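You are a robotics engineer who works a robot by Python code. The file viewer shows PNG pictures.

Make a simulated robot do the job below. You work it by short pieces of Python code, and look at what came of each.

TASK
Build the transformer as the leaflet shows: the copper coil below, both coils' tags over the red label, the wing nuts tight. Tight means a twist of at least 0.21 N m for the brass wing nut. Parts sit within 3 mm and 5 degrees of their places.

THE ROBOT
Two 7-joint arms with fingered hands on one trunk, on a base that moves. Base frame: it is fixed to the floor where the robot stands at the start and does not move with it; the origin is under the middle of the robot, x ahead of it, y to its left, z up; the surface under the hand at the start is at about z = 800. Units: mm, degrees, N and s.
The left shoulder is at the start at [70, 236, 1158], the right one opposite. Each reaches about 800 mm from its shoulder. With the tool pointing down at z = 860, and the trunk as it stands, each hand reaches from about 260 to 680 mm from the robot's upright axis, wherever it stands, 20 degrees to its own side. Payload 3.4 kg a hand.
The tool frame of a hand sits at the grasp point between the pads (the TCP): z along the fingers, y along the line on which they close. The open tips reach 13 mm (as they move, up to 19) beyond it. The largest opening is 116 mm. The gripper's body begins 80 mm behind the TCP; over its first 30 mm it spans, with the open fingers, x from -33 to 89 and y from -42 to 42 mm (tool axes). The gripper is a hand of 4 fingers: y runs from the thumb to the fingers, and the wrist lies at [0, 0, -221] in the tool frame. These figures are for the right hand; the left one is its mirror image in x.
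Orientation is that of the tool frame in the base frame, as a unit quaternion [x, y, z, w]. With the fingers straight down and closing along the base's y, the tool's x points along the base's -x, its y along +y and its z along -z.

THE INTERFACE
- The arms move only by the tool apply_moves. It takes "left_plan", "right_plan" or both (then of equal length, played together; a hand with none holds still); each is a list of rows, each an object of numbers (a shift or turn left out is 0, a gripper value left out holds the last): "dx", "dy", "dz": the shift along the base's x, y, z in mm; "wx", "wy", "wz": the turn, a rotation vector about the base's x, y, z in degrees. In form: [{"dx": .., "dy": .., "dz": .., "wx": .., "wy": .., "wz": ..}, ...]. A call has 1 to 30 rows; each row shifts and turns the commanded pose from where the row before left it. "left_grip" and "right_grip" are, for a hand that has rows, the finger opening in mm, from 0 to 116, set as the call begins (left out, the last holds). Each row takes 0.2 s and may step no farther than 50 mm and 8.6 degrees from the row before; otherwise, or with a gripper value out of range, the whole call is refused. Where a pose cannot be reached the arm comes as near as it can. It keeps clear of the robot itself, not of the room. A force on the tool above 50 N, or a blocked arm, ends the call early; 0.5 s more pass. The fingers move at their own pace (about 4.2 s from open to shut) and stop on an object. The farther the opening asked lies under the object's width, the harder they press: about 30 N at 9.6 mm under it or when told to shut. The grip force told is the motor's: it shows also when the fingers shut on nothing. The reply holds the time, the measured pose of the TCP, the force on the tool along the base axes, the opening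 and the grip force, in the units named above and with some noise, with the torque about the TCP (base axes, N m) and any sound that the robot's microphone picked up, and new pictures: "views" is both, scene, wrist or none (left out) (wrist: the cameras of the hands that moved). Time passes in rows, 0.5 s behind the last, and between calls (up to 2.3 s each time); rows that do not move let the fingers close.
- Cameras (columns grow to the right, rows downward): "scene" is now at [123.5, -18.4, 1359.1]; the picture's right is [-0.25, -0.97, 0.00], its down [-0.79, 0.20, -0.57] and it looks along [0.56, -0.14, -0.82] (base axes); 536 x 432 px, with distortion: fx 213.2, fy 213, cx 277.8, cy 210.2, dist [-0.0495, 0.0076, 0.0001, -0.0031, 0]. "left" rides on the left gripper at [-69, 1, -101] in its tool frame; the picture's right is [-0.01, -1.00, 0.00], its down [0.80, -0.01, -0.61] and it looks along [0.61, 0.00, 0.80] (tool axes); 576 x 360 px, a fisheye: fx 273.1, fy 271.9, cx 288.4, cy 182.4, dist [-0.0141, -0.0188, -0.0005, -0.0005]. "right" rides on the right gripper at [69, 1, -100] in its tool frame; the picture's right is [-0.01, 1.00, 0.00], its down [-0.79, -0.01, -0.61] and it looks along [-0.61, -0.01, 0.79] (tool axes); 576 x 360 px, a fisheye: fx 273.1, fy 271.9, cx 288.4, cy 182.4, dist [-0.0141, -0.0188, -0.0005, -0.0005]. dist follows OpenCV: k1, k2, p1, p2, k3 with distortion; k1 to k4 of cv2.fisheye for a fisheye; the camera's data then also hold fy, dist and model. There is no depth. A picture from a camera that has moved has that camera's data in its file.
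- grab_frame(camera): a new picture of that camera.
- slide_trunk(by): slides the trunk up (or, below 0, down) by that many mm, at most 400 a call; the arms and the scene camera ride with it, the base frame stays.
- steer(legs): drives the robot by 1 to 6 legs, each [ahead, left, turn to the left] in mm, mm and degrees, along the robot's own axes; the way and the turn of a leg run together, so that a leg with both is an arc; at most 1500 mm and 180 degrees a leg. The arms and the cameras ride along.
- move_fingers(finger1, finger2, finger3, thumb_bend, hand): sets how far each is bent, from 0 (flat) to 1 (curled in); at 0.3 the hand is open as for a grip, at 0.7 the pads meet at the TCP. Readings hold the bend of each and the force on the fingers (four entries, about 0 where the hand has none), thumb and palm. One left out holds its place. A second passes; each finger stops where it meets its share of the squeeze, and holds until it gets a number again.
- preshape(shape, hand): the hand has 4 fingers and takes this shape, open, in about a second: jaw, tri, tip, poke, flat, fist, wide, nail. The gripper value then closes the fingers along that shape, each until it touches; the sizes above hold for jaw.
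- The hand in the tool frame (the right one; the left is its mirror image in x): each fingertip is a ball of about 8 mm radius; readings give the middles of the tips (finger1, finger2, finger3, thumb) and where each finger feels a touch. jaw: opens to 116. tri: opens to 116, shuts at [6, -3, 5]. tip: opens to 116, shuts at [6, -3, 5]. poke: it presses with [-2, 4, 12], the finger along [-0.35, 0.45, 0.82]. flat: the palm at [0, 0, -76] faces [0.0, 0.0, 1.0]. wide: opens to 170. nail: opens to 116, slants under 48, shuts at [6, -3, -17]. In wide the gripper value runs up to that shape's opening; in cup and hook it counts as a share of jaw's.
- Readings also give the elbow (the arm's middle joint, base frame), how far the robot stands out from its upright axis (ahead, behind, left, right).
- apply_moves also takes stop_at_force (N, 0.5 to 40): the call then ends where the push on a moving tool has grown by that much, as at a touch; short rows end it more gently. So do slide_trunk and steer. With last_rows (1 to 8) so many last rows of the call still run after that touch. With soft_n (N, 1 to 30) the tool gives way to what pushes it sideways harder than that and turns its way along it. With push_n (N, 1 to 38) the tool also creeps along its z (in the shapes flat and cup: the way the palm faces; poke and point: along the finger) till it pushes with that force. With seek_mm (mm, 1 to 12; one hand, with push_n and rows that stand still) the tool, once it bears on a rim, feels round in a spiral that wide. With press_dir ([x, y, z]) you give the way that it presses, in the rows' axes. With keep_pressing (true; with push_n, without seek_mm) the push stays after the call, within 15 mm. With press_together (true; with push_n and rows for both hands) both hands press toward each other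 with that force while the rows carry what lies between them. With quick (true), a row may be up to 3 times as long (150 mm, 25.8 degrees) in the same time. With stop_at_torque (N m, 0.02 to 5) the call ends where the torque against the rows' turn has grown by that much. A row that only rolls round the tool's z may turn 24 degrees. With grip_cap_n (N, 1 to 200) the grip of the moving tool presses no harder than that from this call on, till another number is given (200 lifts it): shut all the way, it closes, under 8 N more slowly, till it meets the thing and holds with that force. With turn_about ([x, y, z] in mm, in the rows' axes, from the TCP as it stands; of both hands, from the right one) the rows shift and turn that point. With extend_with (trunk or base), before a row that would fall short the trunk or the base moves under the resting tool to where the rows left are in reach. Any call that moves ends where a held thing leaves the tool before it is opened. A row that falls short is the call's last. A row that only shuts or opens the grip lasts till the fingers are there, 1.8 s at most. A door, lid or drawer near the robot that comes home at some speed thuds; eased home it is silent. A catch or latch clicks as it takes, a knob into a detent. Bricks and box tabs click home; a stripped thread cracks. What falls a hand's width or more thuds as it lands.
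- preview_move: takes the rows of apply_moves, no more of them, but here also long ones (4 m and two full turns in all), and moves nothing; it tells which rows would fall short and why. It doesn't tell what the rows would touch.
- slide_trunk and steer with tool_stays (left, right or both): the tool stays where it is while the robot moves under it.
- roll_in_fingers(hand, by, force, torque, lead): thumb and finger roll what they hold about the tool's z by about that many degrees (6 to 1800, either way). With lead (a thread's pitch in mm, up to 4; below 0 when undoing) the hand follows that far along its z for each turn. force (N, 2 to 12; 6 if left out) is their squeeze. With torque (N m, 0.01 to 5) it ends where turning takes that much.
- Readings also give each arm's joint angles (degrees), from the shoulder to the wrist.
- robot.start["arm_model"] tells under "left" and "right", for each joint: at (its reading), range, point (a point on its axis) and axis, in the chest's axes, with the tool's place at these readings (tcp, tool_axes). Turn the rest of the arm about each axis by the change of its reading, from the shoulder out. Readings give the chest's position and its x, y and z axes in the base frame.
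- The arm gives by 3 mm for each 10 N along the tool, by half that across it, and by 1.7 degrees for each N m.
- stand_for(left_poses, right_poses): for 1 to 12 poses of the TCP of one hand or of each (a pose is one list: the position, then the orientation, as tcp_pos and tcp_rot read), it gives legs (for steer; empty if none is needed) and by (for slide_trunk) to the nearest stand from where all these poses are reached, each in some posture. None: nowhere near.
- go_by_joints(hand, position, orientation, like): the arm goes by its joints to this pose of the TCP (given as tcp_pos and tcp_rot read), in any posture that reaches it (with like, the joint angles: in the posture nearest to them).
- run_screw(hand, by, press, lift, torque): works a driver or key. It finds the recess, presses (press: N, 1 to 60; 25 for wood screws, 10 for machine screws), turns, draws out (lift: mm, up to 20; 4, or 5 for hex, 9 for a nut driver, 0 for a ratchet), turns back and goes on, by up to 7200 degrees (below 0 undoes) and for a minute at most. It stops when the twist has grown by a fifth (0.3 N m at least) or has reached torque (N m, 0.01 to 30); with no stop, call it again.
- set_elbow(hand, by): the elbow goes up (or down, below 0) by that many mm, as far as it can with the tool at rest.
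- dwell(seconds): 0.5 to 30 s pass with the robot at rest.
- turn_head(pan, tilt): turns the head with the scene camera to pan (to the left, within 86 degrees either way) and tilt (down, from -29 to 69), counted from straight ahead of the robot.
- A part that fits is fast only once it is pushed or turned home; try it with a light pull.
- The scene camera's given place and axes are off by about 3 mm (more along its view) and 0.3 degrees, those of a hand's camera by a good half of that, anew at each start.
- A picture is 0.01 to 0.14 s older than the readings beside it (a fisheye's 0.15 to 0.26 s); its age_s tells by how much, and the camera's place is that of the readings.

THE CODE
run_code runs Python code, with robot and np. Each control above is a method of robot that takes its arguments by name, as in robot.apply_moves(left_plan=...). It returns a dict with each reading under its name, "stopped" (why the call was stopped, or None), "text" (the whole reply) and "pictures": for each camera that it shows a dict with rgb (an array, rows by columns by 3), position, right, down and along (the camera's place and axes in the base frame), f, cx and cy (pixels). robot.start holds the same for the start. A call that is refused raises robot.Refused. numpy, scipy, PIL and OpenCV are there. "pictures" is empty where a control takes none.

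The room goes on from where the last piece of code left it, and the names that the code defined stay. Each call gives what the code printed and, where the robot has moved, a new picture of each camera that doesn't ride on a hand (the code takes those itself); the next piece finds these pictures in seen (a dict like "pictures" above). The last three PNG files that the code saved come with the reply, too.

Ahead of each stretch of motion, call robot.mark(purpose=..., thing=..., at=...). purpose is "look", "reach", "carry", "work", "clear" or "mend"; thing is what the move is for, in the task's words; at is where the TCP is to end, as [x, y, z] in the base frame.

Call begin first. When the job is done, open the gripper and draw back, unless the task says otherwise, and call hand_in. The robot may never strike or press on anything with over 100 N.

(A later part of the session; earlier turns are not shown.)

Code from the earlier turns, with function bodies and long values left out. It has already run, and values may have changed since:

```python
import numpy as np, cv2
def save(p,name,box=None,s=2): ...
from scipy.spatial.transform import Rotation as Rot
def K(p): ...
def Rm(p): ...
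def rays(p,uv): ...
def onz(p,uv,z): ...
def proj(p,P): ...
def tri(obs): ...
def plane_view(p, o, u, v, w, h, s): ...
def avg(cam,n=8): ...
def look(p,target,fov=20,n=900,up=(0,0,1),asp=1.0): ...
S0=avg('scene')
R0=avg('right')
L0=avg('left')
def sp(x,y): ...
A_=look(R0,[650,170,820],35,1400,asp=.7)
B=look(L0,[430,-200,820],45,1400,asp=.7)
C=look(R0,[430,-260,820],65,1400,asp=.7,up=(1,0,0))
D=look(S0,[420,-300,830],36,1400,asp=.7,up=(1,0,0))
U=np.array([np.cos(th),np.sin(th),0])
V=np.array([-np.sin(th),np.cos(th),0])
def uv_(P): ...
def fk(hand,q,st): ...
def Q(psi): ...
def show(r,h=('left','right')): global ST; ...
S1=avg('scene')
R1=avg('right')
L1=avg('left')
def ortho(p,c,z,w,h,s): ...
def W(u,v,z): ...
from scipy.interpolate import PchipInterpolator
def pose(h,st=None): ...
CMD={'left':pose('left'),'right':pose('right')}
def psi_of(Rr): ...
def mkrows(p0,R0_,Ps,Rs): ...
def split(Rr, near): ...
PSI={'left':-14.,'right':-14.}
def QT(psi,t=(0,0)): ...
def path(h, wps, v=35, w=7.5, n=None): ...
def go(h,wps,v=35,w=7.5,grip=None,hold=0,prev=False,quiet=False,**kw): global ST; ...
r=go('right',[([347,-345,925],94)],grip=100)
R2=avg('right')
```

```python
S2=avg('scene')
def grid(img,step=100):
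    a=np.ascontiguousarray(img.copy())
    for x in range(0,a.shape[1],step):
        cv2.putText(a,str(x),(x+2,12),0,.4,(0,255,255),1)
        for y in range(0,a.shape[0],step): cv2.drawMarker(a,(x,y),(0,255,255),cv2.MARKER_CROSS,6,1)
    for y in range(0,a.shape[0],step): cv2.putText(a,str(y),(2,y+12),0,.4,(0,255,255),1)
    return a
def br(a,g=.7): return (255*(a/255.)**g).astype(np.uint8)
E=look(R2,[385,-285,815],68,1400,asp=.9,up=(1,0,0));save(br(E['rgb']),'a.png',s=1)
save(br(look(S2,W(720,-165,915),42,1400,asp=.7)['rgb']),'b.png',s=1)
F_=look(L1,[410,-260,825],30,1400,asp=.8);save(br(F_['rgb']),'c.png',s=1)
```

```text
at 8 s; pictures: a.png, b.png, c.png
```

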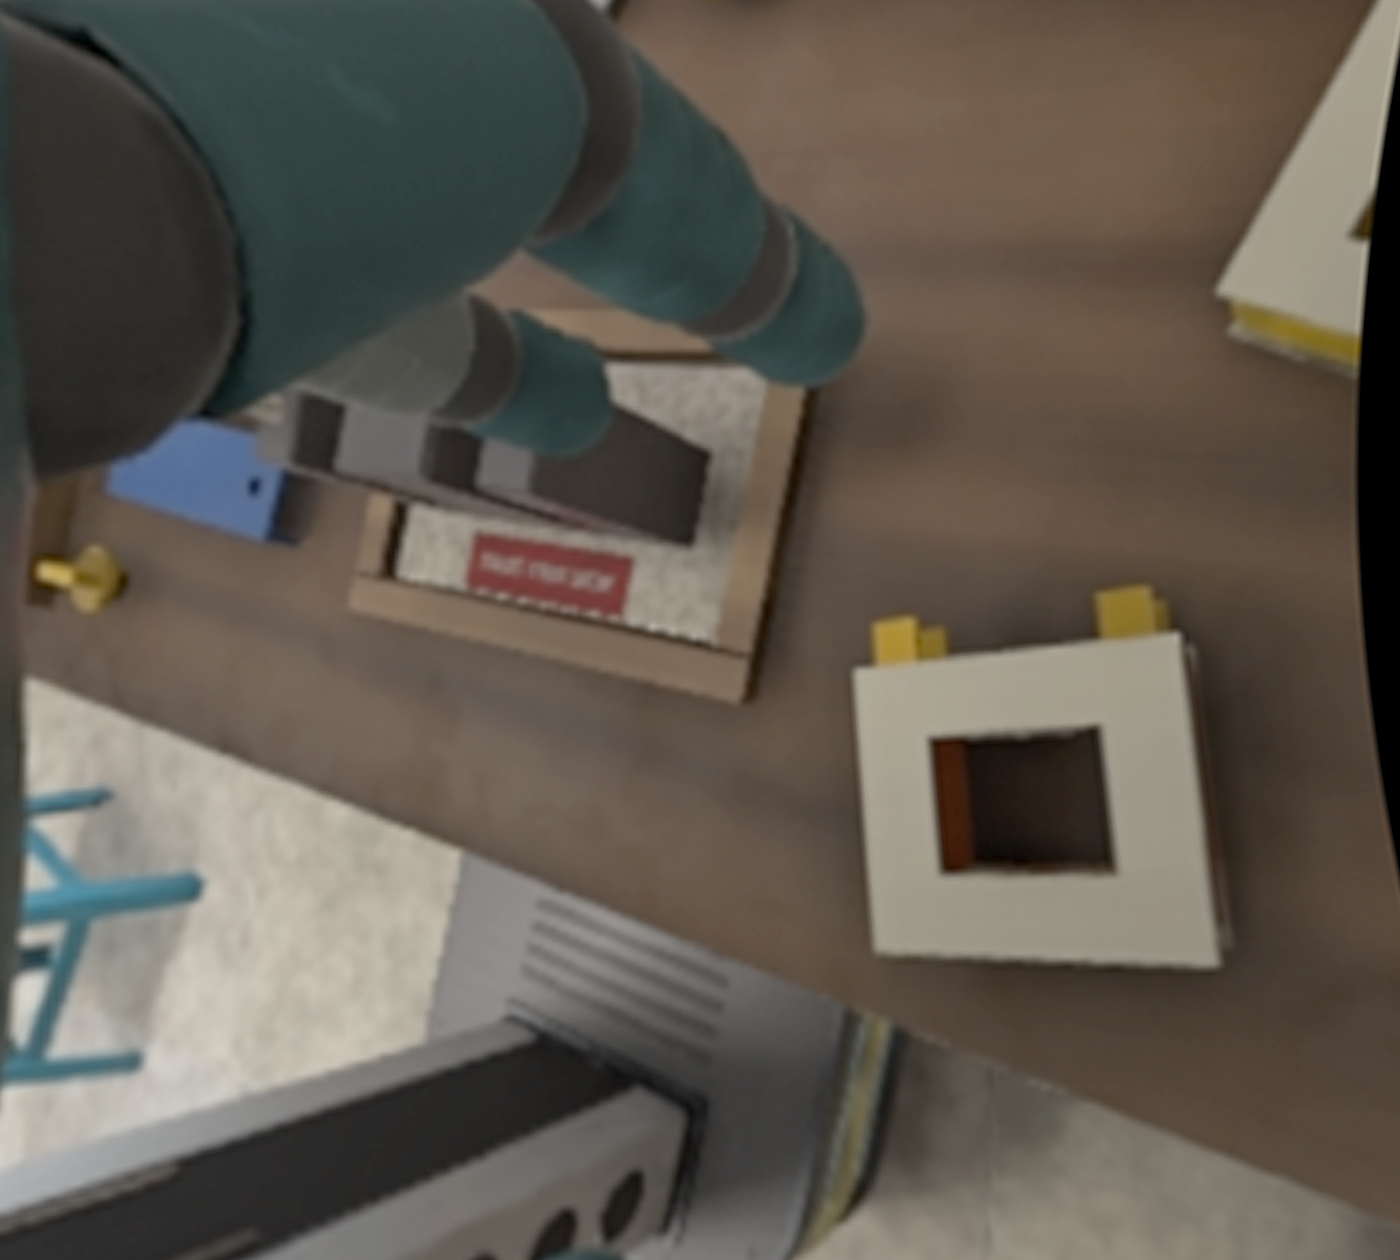

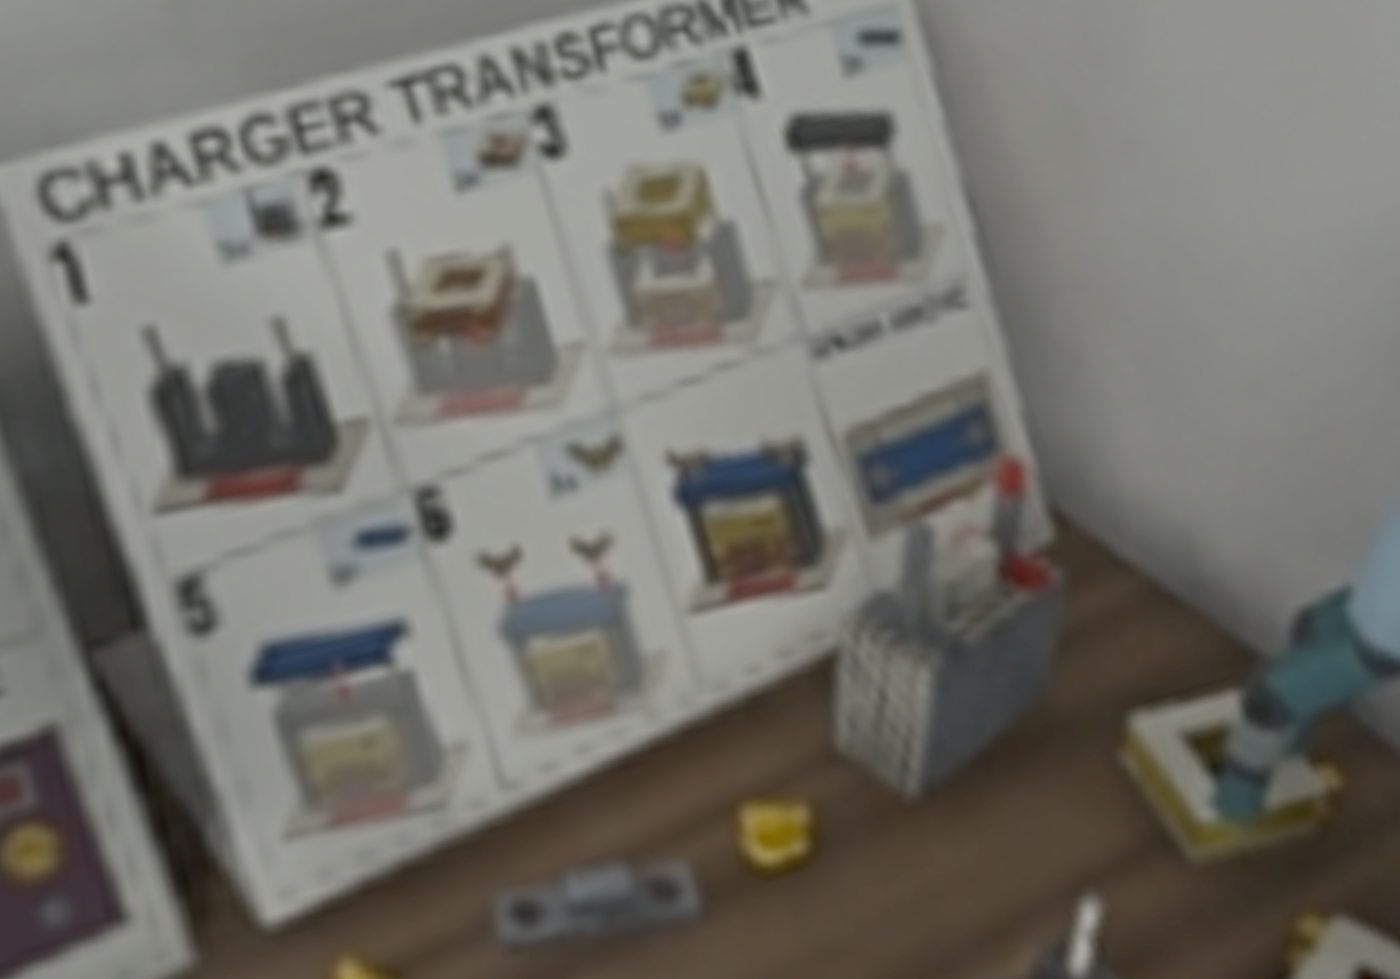

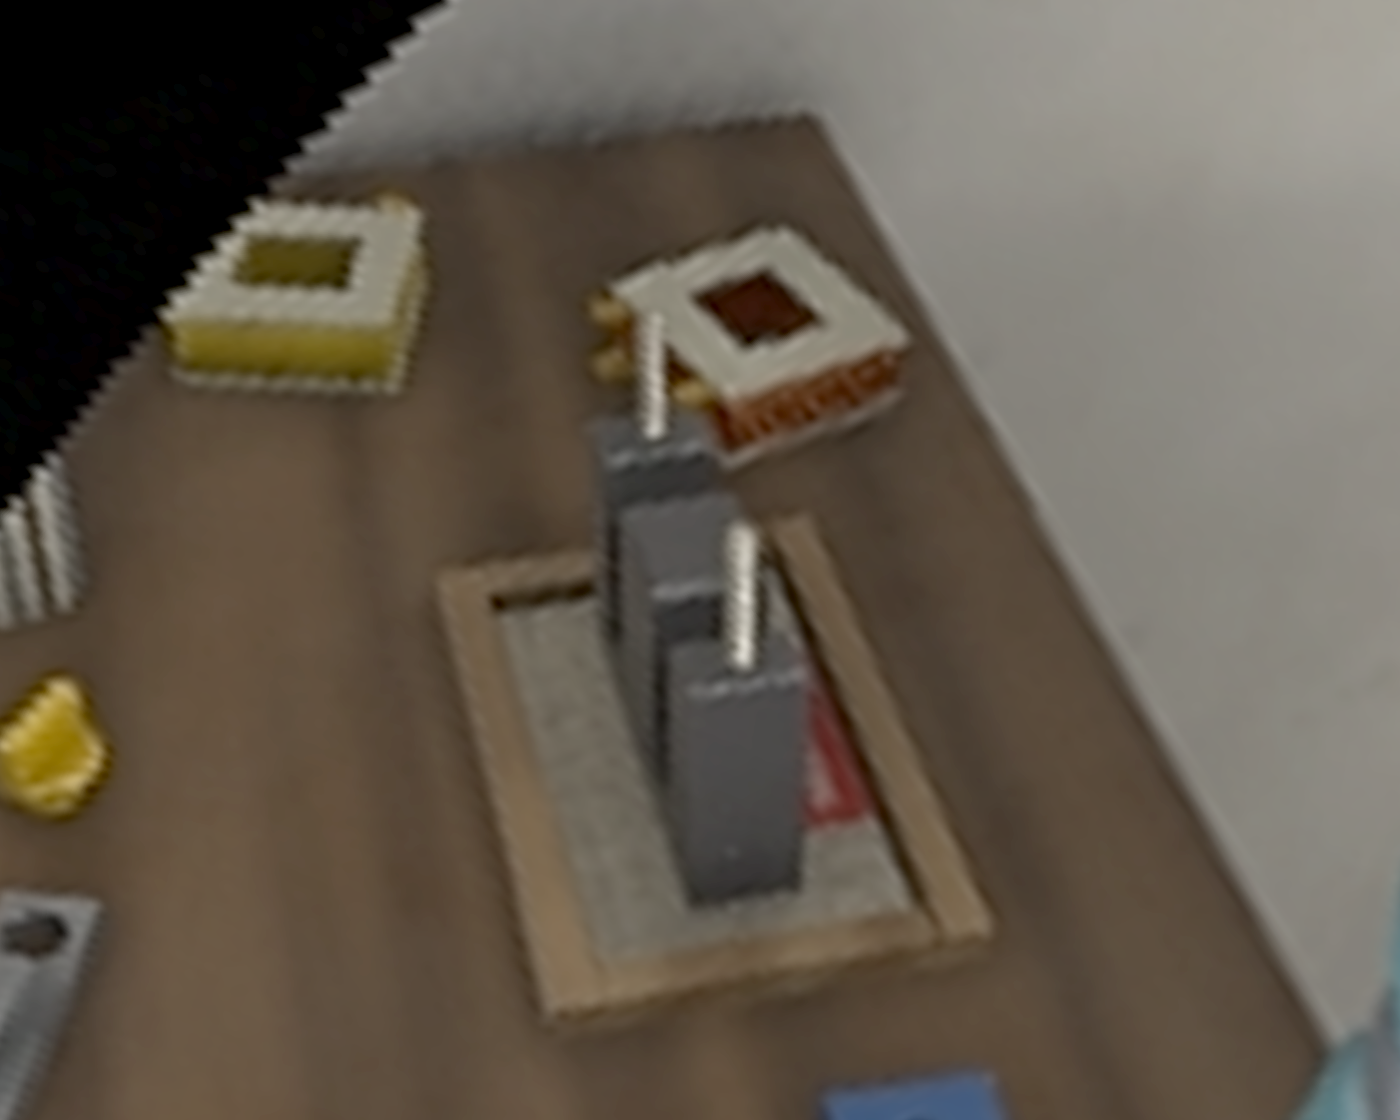

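```python
from scipy.optimize import least_squares
VIEWS={}  # name -> (raw pic, camname, stand)
OBS=[]    # (view, point, ray in raw cam frame)
def addview(n,p,cam,stand): VIEWS[n]=(p,cam,stand)
def ob(n,virt,d,sc=1):
    p=VIEWS[n][0]
    for k,uv in d.items():
        uv=(np.array(uv,float)+.5)/sc-.5 if sc!=1 else uv
        OBS[:]=[o for o in OBS if not(o[0]==n and o[1]==k)]
        v=np.linalg.solve(Rm(p),rays(virt,uv)[0]);OBS.append((n,k,v/np.linalg.norm(v)))
for n,p,c,s in [('L0',L0,'left',0),('R0',R0,'right',0),('S0',S0,'scene',0),('L1',L1,'left',1),('R1',R1,'right',1),('S1',S1,'scene',1),('R2',R2,'right',1)]: addview(n,p,c,s)
ob('L0',B,dict(fBL=(498,624),fFL=(822,661),fBR=(582,280),fFR=(859,305),studL=(667,343),studR=(708,145),sbL=(670,432),sbR=(709,236),bh2=(681,796),bBR=(634,745),bFR=(751,767),yA=(630,80),yB=(487,40),cuBL=(832,196),cuBR=(796,87),cuFR=(946,72),cuFL=(989,186)))
ob('R0',C,dict(fBL=(484,351),fFL=(428,576),fBR=(833,422),studL=(430,443),studR=(665,498),bh2=(327,469),bh1=(166,419),bBR=(368,437),bFR=(341,516),yA=(1067,475),yB=(1167,316),yC=(1323,399),yD=(1227,555),k1=(553,65),k2=(654,129)))
ob('S0',D,dict(cuBL=(738,622),cuBR=(916,647),cuFR=(932,826),cuFL=(747,806),yA=(928,487),yB=(1000,371),yC=(1118,473),yD=(1049,595),studL=(447,198),studR=(697,330),bh2=(51,254),k2=(499,21),fBL=(281,183),fFL=(176,413),fFR=(620,611)))
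ob('R2',E,dict(cuBL=(853,669),cuBR=(1181,631),cuFR=(1221,967),cuFL=(876,952),yA=(1217,293),fFR=(744,702),fFL=(349,609),bh2=(254,487),bFR=(269,538)))
ob('L1',F_,dict(fBL=(548,1013),fFL=(990,930),fBR=(436,573),fFR=(808,516),studL=(742,528),studR=(651,316),sbL=(740,662),sbR=(654,434),cuBL=(725,398),cuBR=(610,286),cuFR=(783,224),cuFL=(912,338),yA=(399,321),yD=(423,207)))
ob('L1',L1,dict(yh1=(491,55),bh1=(845,175),bh2=(917,192)),2)
ob('S1',S1,dict(yh1=(453,613),bh1=(717,624),bh2=(787,611),k1=(771,484),k2=(811,489)),2.5)
ob('R1',R1,dict(k1=(710,195),k2=(650,170),yB=(383,133),yC=(316,122),yD=(328,46),yA=(398,51),fBR=(520,44),fBL=(718,46)),2)
ob('R0',A_,dict(yh1=(517,436)))
CAL={}
def corr(p,cam,stand=None,view=None):
    x=CAL.get(cam,np.zeros(6))+(CAL.get('v'+view,0) if view else 0)
    M=Rm(p);q=dict(p);pos=p['position']+M@x[:3];M2=M@Rot.from_rotvec(x[3:],degrees=True).as_matrix()
    q['position']=pos;q['right'],q['down'],q['along']=M2.T
    return q
def bundle(verbose=True):
    names=sorted({o[1] for o in OBS if sum(1 for a in OBS if a[1]==o[1])>1});obs=[o for o in OBS if o[1] in names]
    cams=['left','right','scene'];vs=list(VIEWS)
    X0=[]
    for k in names:
        A=np.zeros((3,3));b=np.zeros(3)
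        for n,kk,v in obs:
            if kk==k:
                p=VIEWS[n][0];w=Rm(p)@v;M=np.eye(3)-np.outer(w,w);A+=M;b+=M@p['position']
        X0.append(np.linalg.solve(A,b))
    sig=np.r_[[1.2]*3,[.15]*3,[1.2]*3,[.15]*3,2.5,2.5,4,[.3]*3,np.tile([.3]*3+[.05]*3,len(vs))]
    nc=len(sig)
    def res(x):
        for i,c in enumerate(cams): CAL[c]=x[6*i:6*i+6]
        for i,n in enumerate(vs): CAL['v'+n]=x[18+6*i:24+6*i]
        P=x[nc:].reshape(-1,3);cv={n:corr(VIEWS[n][0],VIEWS[n][1],view=n) for n in vs};cm={n:np.linalg.inv(Rm(cv[n])) for n in vs};out=[]
        for n,k,v in obs:
            d=cm[n]@(P[names.index(k)]-cv[n]['position']);d/=np.linalg.norm(d);out.append((d-v)*cv[n]['f']/.4)
        return np.r_[np.concatenate(out),x[:nc]/sig]
    s=least_squares(res,np.r_[np.zeros(nc),np.ravel(X0)],loss='soft_l1',f_scale=2);e=res(s.x)
    global PT;PT=dict(zip(names,s.x[nc:].reshape(-1,3)))
    en=np.linalg.norm(e[:3*len(obs)].reshape(-1,3),axis=1)*.4
    print('rms px',np.sqrt((en**2).mean()).round(2),[(o[0],o[1],round(x,1)) for o,x in zip(obs,en) if x>.9])
    if verbose:
        for c in CAL: print(c,CAL[c])
        for k in names: print(k,PT[k],uv_(PT[k])[0])
bundle()
```

```text
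rms px 0.45 [('S0', 'fFL', np.float64(1.7)), ('S0', 'fFR', np.float64(2.2))]
left [ 0.82 -1.18 -0.72  0.05  0.17  0.01]
right [-0.98  3.47  1.84 -0.22  0.05 -0.12]
scene [ 1.4   2.56 -6.1  -0.31  0.23 -0.44]
vL0 [-0.05 -0.1   0.08  0.01 -0.04 -0.02]
vR0 [-0.   -0.04 -0.17  0.02  0.01 -0.02]
vS0 [ 0.12  0.14 -0.04 -0.05  0.04 -0.  ]
vL1 [ 0.1   0.03 -0.12 -0.01  0.07  0.02]
vR1 [-0.04  0.07  0.1  -0.02 -0.01  0.  ]
vS1 [-0.1  -0.1   0.01  0.04 -0.03 -0.01]
vR2 [-0.01  0.09  0.15 -0.01 -0.    0.  ]
bBR [ 459.78 -119.35  812.33] [474.99  -5.4  812.33]
bFR [ 428.07 -109.03  812.27] [441.73  -3.01 812.27]
bh1 [470.51 -25.32 813.21] [462.82  88.45 813.21]
bh2 [ 447.02 -101.85  813.37] [458.4    8.52 813.37]
cuBL [ 373.53 -322.45  824.27] [ 440.06 -223.28  824.27]
cuBR [ 377.28 -385.12  823.85] [ 458.75 -283.21  823.85]
cuFL [ 316.35 -325.43  822.15] [ 385.26 -239.9   822.15]
cuFR [ 319.97 -388.26  824.41] [ 403.87 -300.03  824.41]
fBL [ 495.92 -167.05  807.15] [521.53 -43.03 807.15]
fBR [ 462.03 -310.    806.39] [ 522.97 -189.93  806.39]
fFL [ 402.93 -144.7   807.25] [425.89 -43.66 807.25]
fFR [ 368.84 -286.87  807.42] [ 426.96 -189.86  807.42]
k1 [ 619.06 -193.58  803.21] [647.44 -39.19 803.21]
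k2 [ 587.2  -238.1   802.97] [627.2  -90.06 802.97]
sbL [ 442.33 -185.86  867.08] [474.03 -74.16 867.08]
sbR [ 423.27 -263.48  867.08] [ 474.17 -154.08  867.08]
studL [ 442.27 -188.3   900.32] [474.55 -76.54 900.32]
studR [ 423.47 -265.83  899.51] [ 474.93 -156.32  899.51]
yA [ 437.39 -394.11  824.94] [ 519.26 -277.5   824.94]
yB [ 493.25 -429.03  821.7 ] [ 581.87 -297.98  821.7 ]
yC [ 462.4  -477.76  823.61] [ 563.63 -352.69  823.61]
yD [ 408.74 -444.69  823.73] [ 503.6  -333.48  823.73]
yh1 [617.96 232.45 815.67] [544.03 374.09 815.67]
at 8 s; pictures: none, as the robot has not moved
```

```python
def cv_(virt,raw,cam,view=None):
    # corrected virtual view
    c=corr(raw,cam,view=view);T=Rm(c)@np.linalg.inv(Rm(raw));q=dict(virt);q['position']=c['position'];q['right'],q['down'],q['along']=(T@Rm(virt)).T;return q
def tipsheet(p,cam,st):
    P,Rr=pose(cam,st);out=[]
    for t in st[cam+'_fingertips']:
        X=P+Rr.apply(t);v=look(p,X,18,340,up=-p['down']);a=np.ascontiguousarray(br(v['rgb'],.6))
        for q,col in [(v,(255,0,0)),(cv_(v,p,cam),(0,255,0))]:
            c=proj(q,X)[0];rad=q['f']*8/np.linalg.norm(X-q['position']);cv2.circle(a,(int(c[0]),int(c[1])),int(rad),col,1)
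        out.append(a)
    return np.hstack(out)
save(np.vstack([tipsheet(R0,'right',robot.start),tipsheet(R2,'right',ST),tipsheet(L0,'left',robot.start)]),'a.png',s=1)
Ec=cv_(E,R2,'right','R2')
cc=onz(Ec,[(853,669),(1181,631),(1221,967),(876,952)],823.5);c0=cc.mean(0)
ax=(cc[0]+cc[1]-cc[2]-cc[3]);ay=(cc[0]+cc[3]-cc[1]-cc[2]);print(c0,np.linalg.norm(ax)/2,np.linalg.norm(ay)/2,np.degrees(np.arctan2(ax[1],ax[0])),np.degrees(np.arctan2(ay[1],ay[0])))
ax/=np.linalg.norm(ax);ay/=np.linalg.norm(ay)
for z,l in [(823.5,[(929,737),(1101,725),(1117,875),(940,874)]),(820.5,[(871,622),(916,615),(1094,592),(1149,585)]),(804,[(946,625),(1167,597)]),(801,[(974,868),(1231,946),(1197,648)])]:
    print(z,(onz(Ec,l,z)-c0)@np.c_[ax,ay])
Bc=cv_(B,L0,'left','L0')
print(tri([(Bc,(826,246)),(dict(Ec,position=cc[0]+[0,0,100],along=np.array([0,0,-1.]),right=np.array([1.,0,0]),down=np.array([0,-1.,0])),(700,630))]))
save(br(look(corr(L0,'left'),c0+[10,0,-10],9,900,asp=.8)['rgb']),'b.png',s=1)
```

```text
[ 346.82 -355.31  823.5 ] 57.28141698919585 62.605216707999354 3.4576844961539606 93.14639851372473
823.5 [[ 13.38  16.46]
 [ 13.12 -16.2 ]
 [-13.66 -16.19]
 [-13.24  16.45]]
820.5 [[ 38.55  28.13]
 [ 38.69  18.18]
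 [ 38.27 -16.94]
 [ 38.14 -26.62]]
804 [[ 38.46  17.36]
 [ 38.13 -27.46]]
801 [[-13.84  16.7 ]
 [-28.62 -30.9 ]
 [ 27.8  -31.37]]
(array([ 373.96, -322.2 ,  802.37]), [0.41, 0.41])
at 8 s; pictures: a.png, b.png
```

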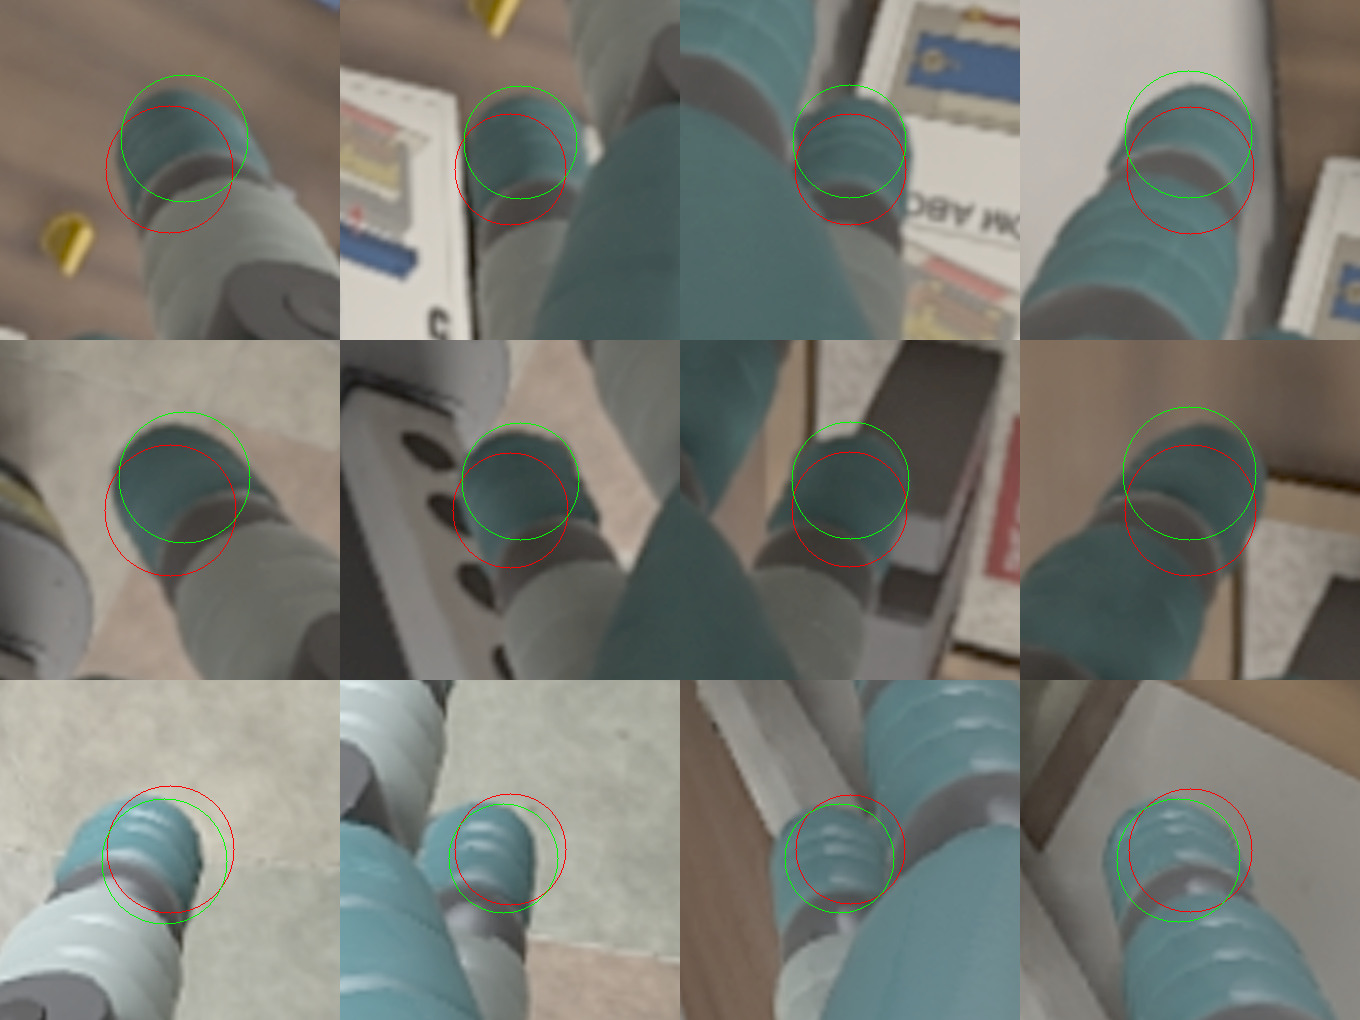

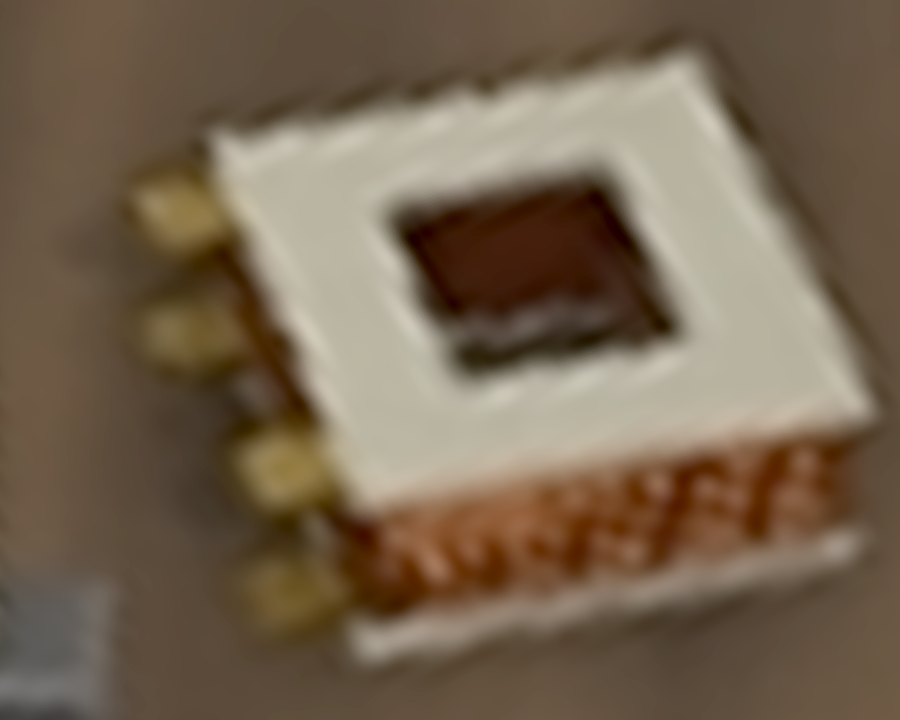

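```python
robot.mark(purpose='reach',thing='copper coil',at=[352,-355,824])
r=go('right',[([351.7,-355.3,850],93.3)],v=25,grip=88,hold=1)
R3=avg('right');st3=ST
G=look(R3,[385,-285,815],95,1400,asp=.9,up=(1,0,0));save(br(G['rgb']),'a.png',s=1);save(R3,'b.png')
```

```text
t 9.2 stopped None base [153.9, 159.8, -14.1] chest [156.5, 162.3, 1157.6]
right [352.1, -355.0, 848.4] psi -266.6 z [ 0.  0. -1.] F [1.3, -0.3, 0.4] T [-0.03, 0.01, -0.01] w 89.1 g 0.0
   q [20.3, 110.3, -49.0, 119.9, -85.6, 57.2, -0.9] elbow uv [ 169. -305. 1234.] ff [0.0, 0.1, 0.1, 0.0, 0.1, 0.0] tips [[18.7, 51.6, 5.7], [-19.2, 52.1, 4.5], [-18.4, -51.8, 5.1], [19.7, -51.7, 4.7]] bend [0.4, 0.4, 0.4, 0.4]
  + right joints allow a turn about the tool's z of : [170.0, -170.0]
at 9 s; pictures: scene, a.png, b.png
```

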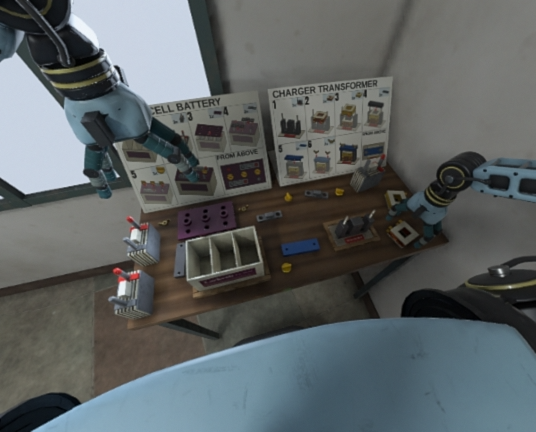

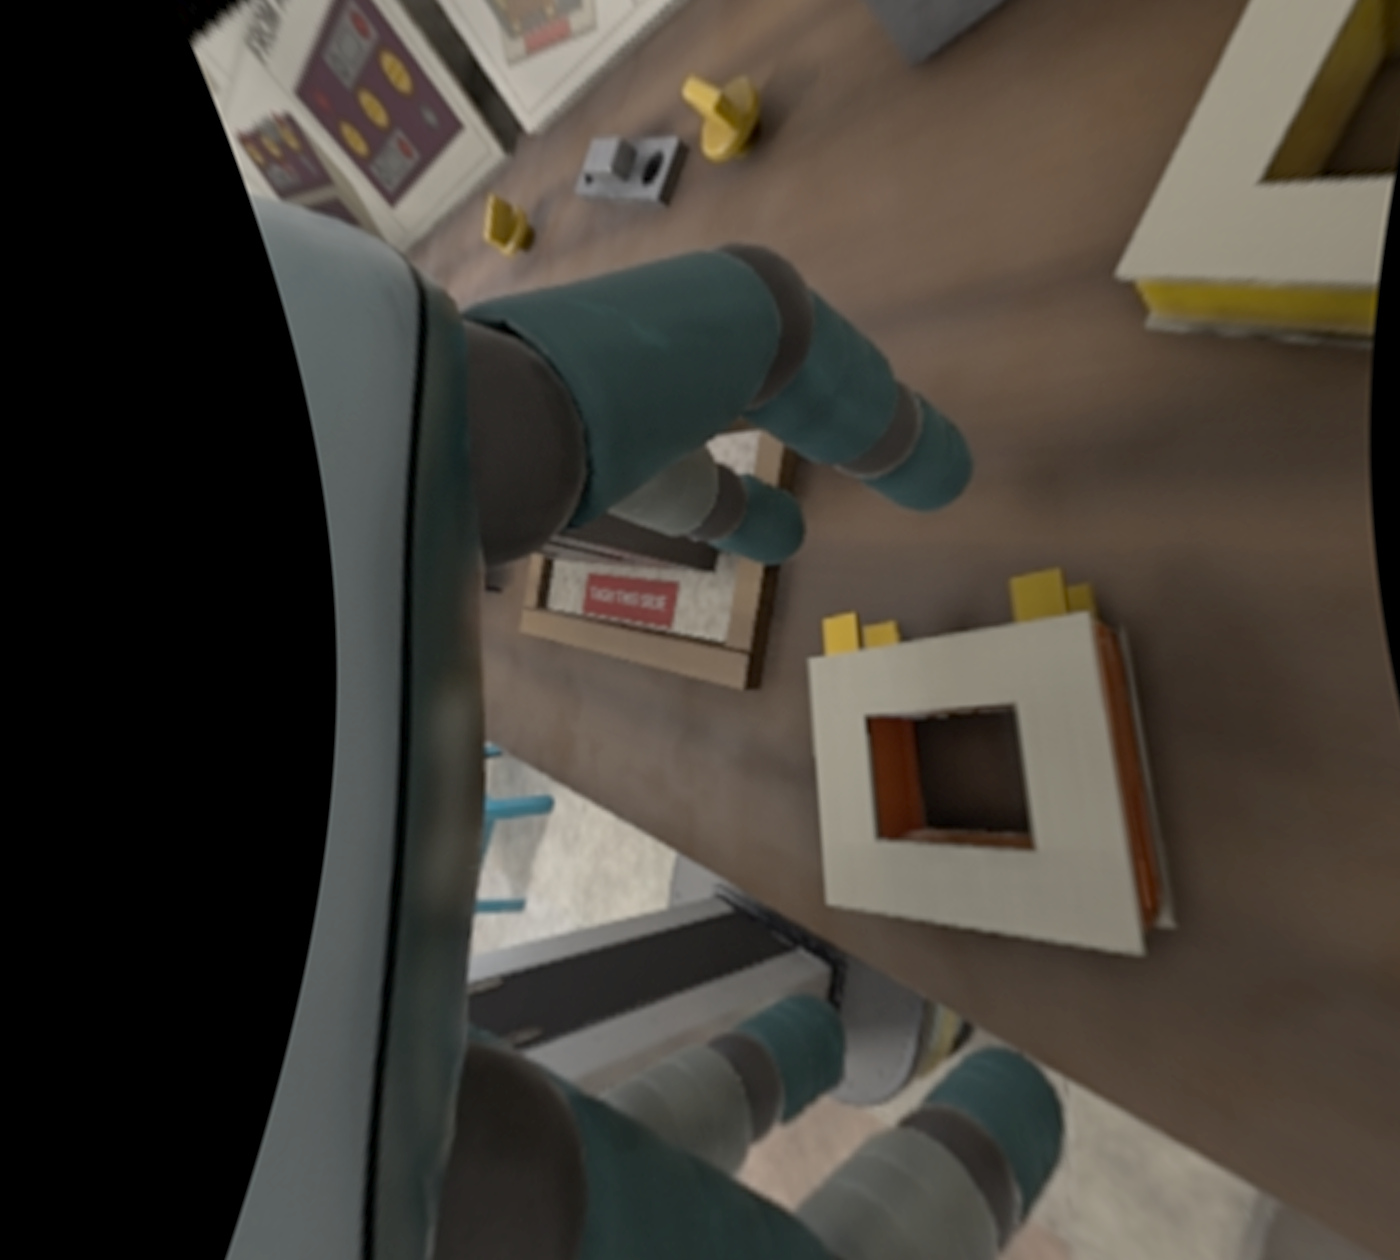

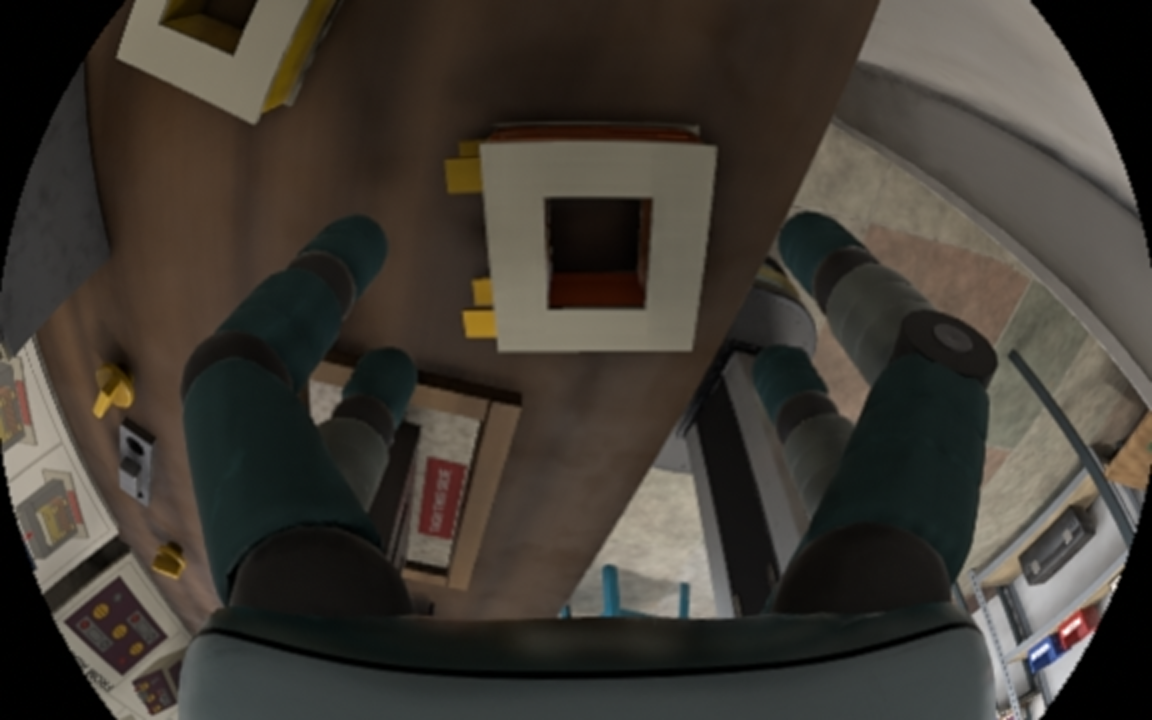

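```python
addview('R3',R3,'right',1)
ob('R3',G,dict(cuBL=(807,659),cuBR=(1088,611),cuFR=(1145,956),cuFL=(828,905),yA=(1114,275),fFR=(746,688),fFL=(520,633),k2=(653,168),h1=(865,716),h2=(1016,703),h3=(1036,851),h4=(877,839),t1=(822,617),t2=(855,611),t3=(1008,578),t4=(1060,567),t5=(896,621),t6=(1091,583),cb=(1176,927),pk=(921,66)))
ob('R2',E,dict(h1=(929,737),h2=(1101,725),h3=(1117,875),h4=(940,874),t1=(871,622),t2=(916,615),t3=(1094,592),t4=(1149,585),t5=(946,625),t6=(1167,597),cb=(1231,946)))
ob('R0',C,dict(pk=(930,216)))
ob('R3',R3,dict(yB=(117,58)),2);ob('R2',R2,dict(yB=(227,5)),2)
OBS[:]=[o for o in OBS if not(o[0]=='S0' and o[1] in('fFL','fFR'))]
bundle()
```

```text
rms px 0.38 [('R0', 'yA', np.float64(1.2)), ('R0', 'yB', np.float64(1.0)), ('R1', 'yA', np.float64(1.5))]
left [-0.53 -1.2  -0.66  0.07  0.04 -0.07]
right [-0.68  2.66  1.41 -0.29  0.09 -0.07]
scene [ 0.24  3.67 -7.79 -0.29  0.18 -0.24]
vL0 [-0.09 -0.09  0.08  0.01 -0.05 -0.02]
vR0 [-0.11 -0.06 -0.13  0.01 -0.   -0.04]
vS0 [ 0.09  0.13 -0.04 -0.04  0.03  0.01]
vL1 [ 0.06  0.03 -0.12 -0.    0.06  0.01]
vR1 [ 0.03  0.06  0.17 -0.03  0.01  0.01]
vS1 [-0.09 -0.08  0.01  0.03 -0.03 -0.01]
vR2 [ 0.27 -0.44  0.35  0.03  0.03  0.02]
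vR3 [-0.22  0.74 -0.29 -0.05 -0.03 -0.  ]
bBR [ 459.8  -117.7   810.08] [474.61  -3.79 810.08]
bFR [ 427.94 -107.41  809.73] [441.21  -1.46 809.73]
bh1 [470.69 -23.39 811.33] [462.52  90.37 811.33]
bh2 [ 447.08 -100.23  810.98] [458.06  10.11 810.98]
cb [ 318.35 -388.41  794.76] [ 402.33 -300.57  794.76]
cuBL [ 372.98 -322.51  820.21] [ 439.53 -223.46  820.21]
cuBR [ 376.59 -385.6   820.16] [ 458.2  -283.84  820.16]
cuFL [ 314.98 -325.45  818.35] [ 383.94 -240.25  818.35]
cuFR [ 318.84 -388.95  820.36] [ 402.94 -300.96  820.36]
fBL [ 496.15 -165.58  804.87] [521.4  -41.55 804.87]
fBR [ 462.06 -309.33  803.34] [ 522.84 -189.27  803.34]
fFL [ 402.11 -143.41  803.97] [424.78 -42.62 803.97]
fFR [ 368.17 -286.66  803.41] [ 426.25 -189.82  803.41]
h1 [ 358.52 -338.12  819.43] [ 429.25 -242.1   819.43]
h2 [ 360.41 -371.06  818.17] [ 438.99 -273.62  818.17]
h3 [ 332.88 -372.44  817.68] [ 412.6  -281.56  817.68]
h4 [ 331.31 -339.15  818.16] [ 403.09 -249.63  818.16]
k1 [ 619.64 -192.46  801.65] [647.73 -37.97 801.65]
k2 [ 587.2 -237.1  802.4] [626.96 -89.1  802.4 ]
pk [ 545.76 -349.22  794.12] [ 613.67 -207.88  794.12]
sbL [ 442.19 -184.88  864.52] [473.65 -73.24 864.52]
sbR [ 423.01 -262.88  864.25] [ 473.77 -153.56  864.25]
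studL [ 442.2  -187.01  898.37] [474.18 -75.3  898.37]
studR [ 423.29 -264.94  897.2 ] [ 474.54 -155.5   897.2 ]
t1 [ 383.57 -325.02  816.6 ] [ 450.41 -223.36  816.6 ]
t2 [ 383.76 -335.4   817.62] [ 453.1  -233.39  817.62]
t3 [ 385.87 -370.64  816.17] [ 463.61 -267.09  816.17]
t4 [ 386.2  -380.56  816.78] [ 466.31 -276.64  816.78]
t5 [ 383.78 -335.3   798.19] [ 453.09 -233.28  798.19]
t6 [ 385.94 -381.2   799.57] [ 466.21 -277.33  799.57]
yA [ 437.8  -395.08  821.16] [ 519.89 -278.34  821.16]
yB [ 493.06 -427.78  819.33] [ 581.39 -296.81  819.33]
yC [ 462.44 -478.32  820.44] [ 563.8  -353.22  820.44]
yD [ 408.41 -445.08  820.2 ] [ 503.37 -333.93  820.2 ]
yh1 [618.7  235.02 814.84] [544.13 376.77 814.84]
at 9 s; pictures: none, as the robot has not moved
```

```python
def hold(h,n=1,grip=None,**kw):
    a={h+'_plan':[dict(dx=0)]*n}
    if grip is not None:a[h+'_grip']=grip
    r=robot.apply_moves(**a,**kw)
    if r['stopped'] or 'push_n' in kw or 'soft_n' in kw: CMD[h]=pose(h,r)
    show(r,h);return r
r=go('right',[([350.7,-355.4,822],93.3)],v=15,grip=78,quiet=True)
print(r['right_tcp_pos'],r['right_force'])
r=hold('right',1,grip=0,grip_cap_n=12)
R4=avg('right');save(br(R4['rgb']),'a.png')
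```

```text
[350.4, -353.4, 820.7] [0.4, 0.0, -0.2]
t 11.9 stopped None base [153.9, 159.8, -14.1] chest [156.5, 162.2, 1157.5]
right [350.1, -355.3, 820.2] psi -266.6 z [-0.  0. -1.] F [0.2, -0.3, 0.3] T [0.01, 0.0, 0.01] w 54.4 g 12.0
   q [17.8, 106.7, -50.3, 118.1, -89.8, 54.7, 0.7] elbow uv [ 179. -308. 1218.] ff [9.6, 9.0, 15.1, 0.1, 8.1, 0.0] tips [[19.7, 37.0, 5.3], [-19.3, 35.7, 5.3], [-19.9, -38.8, 3.9], [17.3, -32.4, 4.0]] bend [0.5, 0.51, 0.49, 0.52]
  + left_mean force : [0.05, -0.24, 0.08]
  + right_mean force : [-0.06, 0.07, -0.19]
  + right_touch : [[19.1, 31.5, 3.7], [-18.3, 29.9, 4.0], [-19.2, -36.8, -2.6], [23.0, -32.8, -4.9]]
  + right joints allow a turn about the tool's z of : [170.0, -170.0]
at 12 s; pictures: scene, a.png
```

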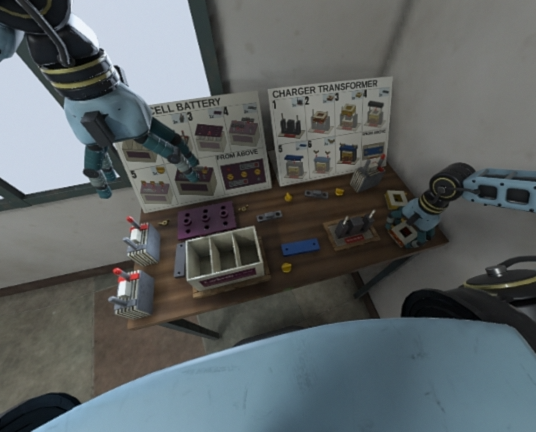

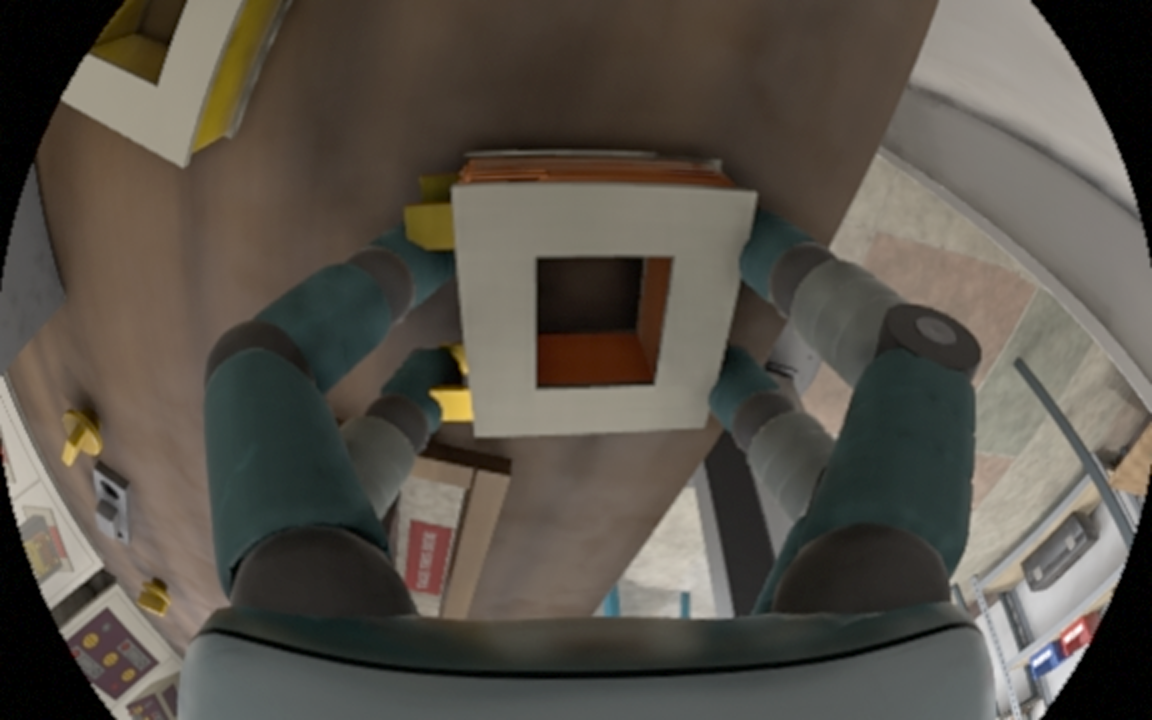

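```python
# camera pose in tool frame from the start readings (averaged)
MOUNT={}
def toolpose_from_cam(p,h):
    t,M=MOUNT[h];Rr=Rot.from_matrix(Rm(p)@np.linalg.inv(M));return p['position']-Rr.apply(t),Rr
for h in('left','right'):
    p=robot.start['pictures'][h];P,Rr=pose(h,robot.start);print(h,Rr.inv().apply(p['position']-P),Rr.as_matrix().T@Rm(p))
for p,s in[(R3,st3),(R4,ST)]:
    P,Rr=pose('right',s);print(Rr.inv().apply(p['position']-P),(Rr.as_matrix().T@Rm(p)*100).ravel())
print([robot.grab_frame(camera='right')['pictures']['right']['position'] for _ in range(4)])
H=look(R4,[348,-355,818],55,1200,up=-R4['down'],asp=.9);save(br(H['rgb']),'a.png',s=1)
L4=avg('left');F4=look(L4,[410,-260,825],30,1400,asp=.8);save(br(F4['rgb']),'c.png',s=1)
```

```text
left [ -69.3     2.76 -101.84] [[-0.01  0.8   0.61]
 [-1.   -0.01 -0.  ]
 [ 0.   -0.61  0.8 ]]
right [  68.6     0.2  -100.16] [[-0.01 -0.79 -0.61]
 [ 1.   -0.01 -0.01]
 [ 0.   -0.61  0.79]]
[  67.27    2.07 -100.29] [ -0.82 -79.61 -60.52 100.    -0.74  -0.37  -0.16 -60.53  79.61]
[ 66.62   0.26 -99.19] [ -0.84 -79.51 -60.64 100.    -0.74  -0.42  -0.12 -60.65  79.51]
[array([ 353.8, -422.1,  919.2]), array([ 353.8, -422.1,  919.2]), array([ 353.8, -422.1,  919.2]), array([ 353.8, -422.1,  919.2])]
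at 12 s; pictures: a.png, c.png
```

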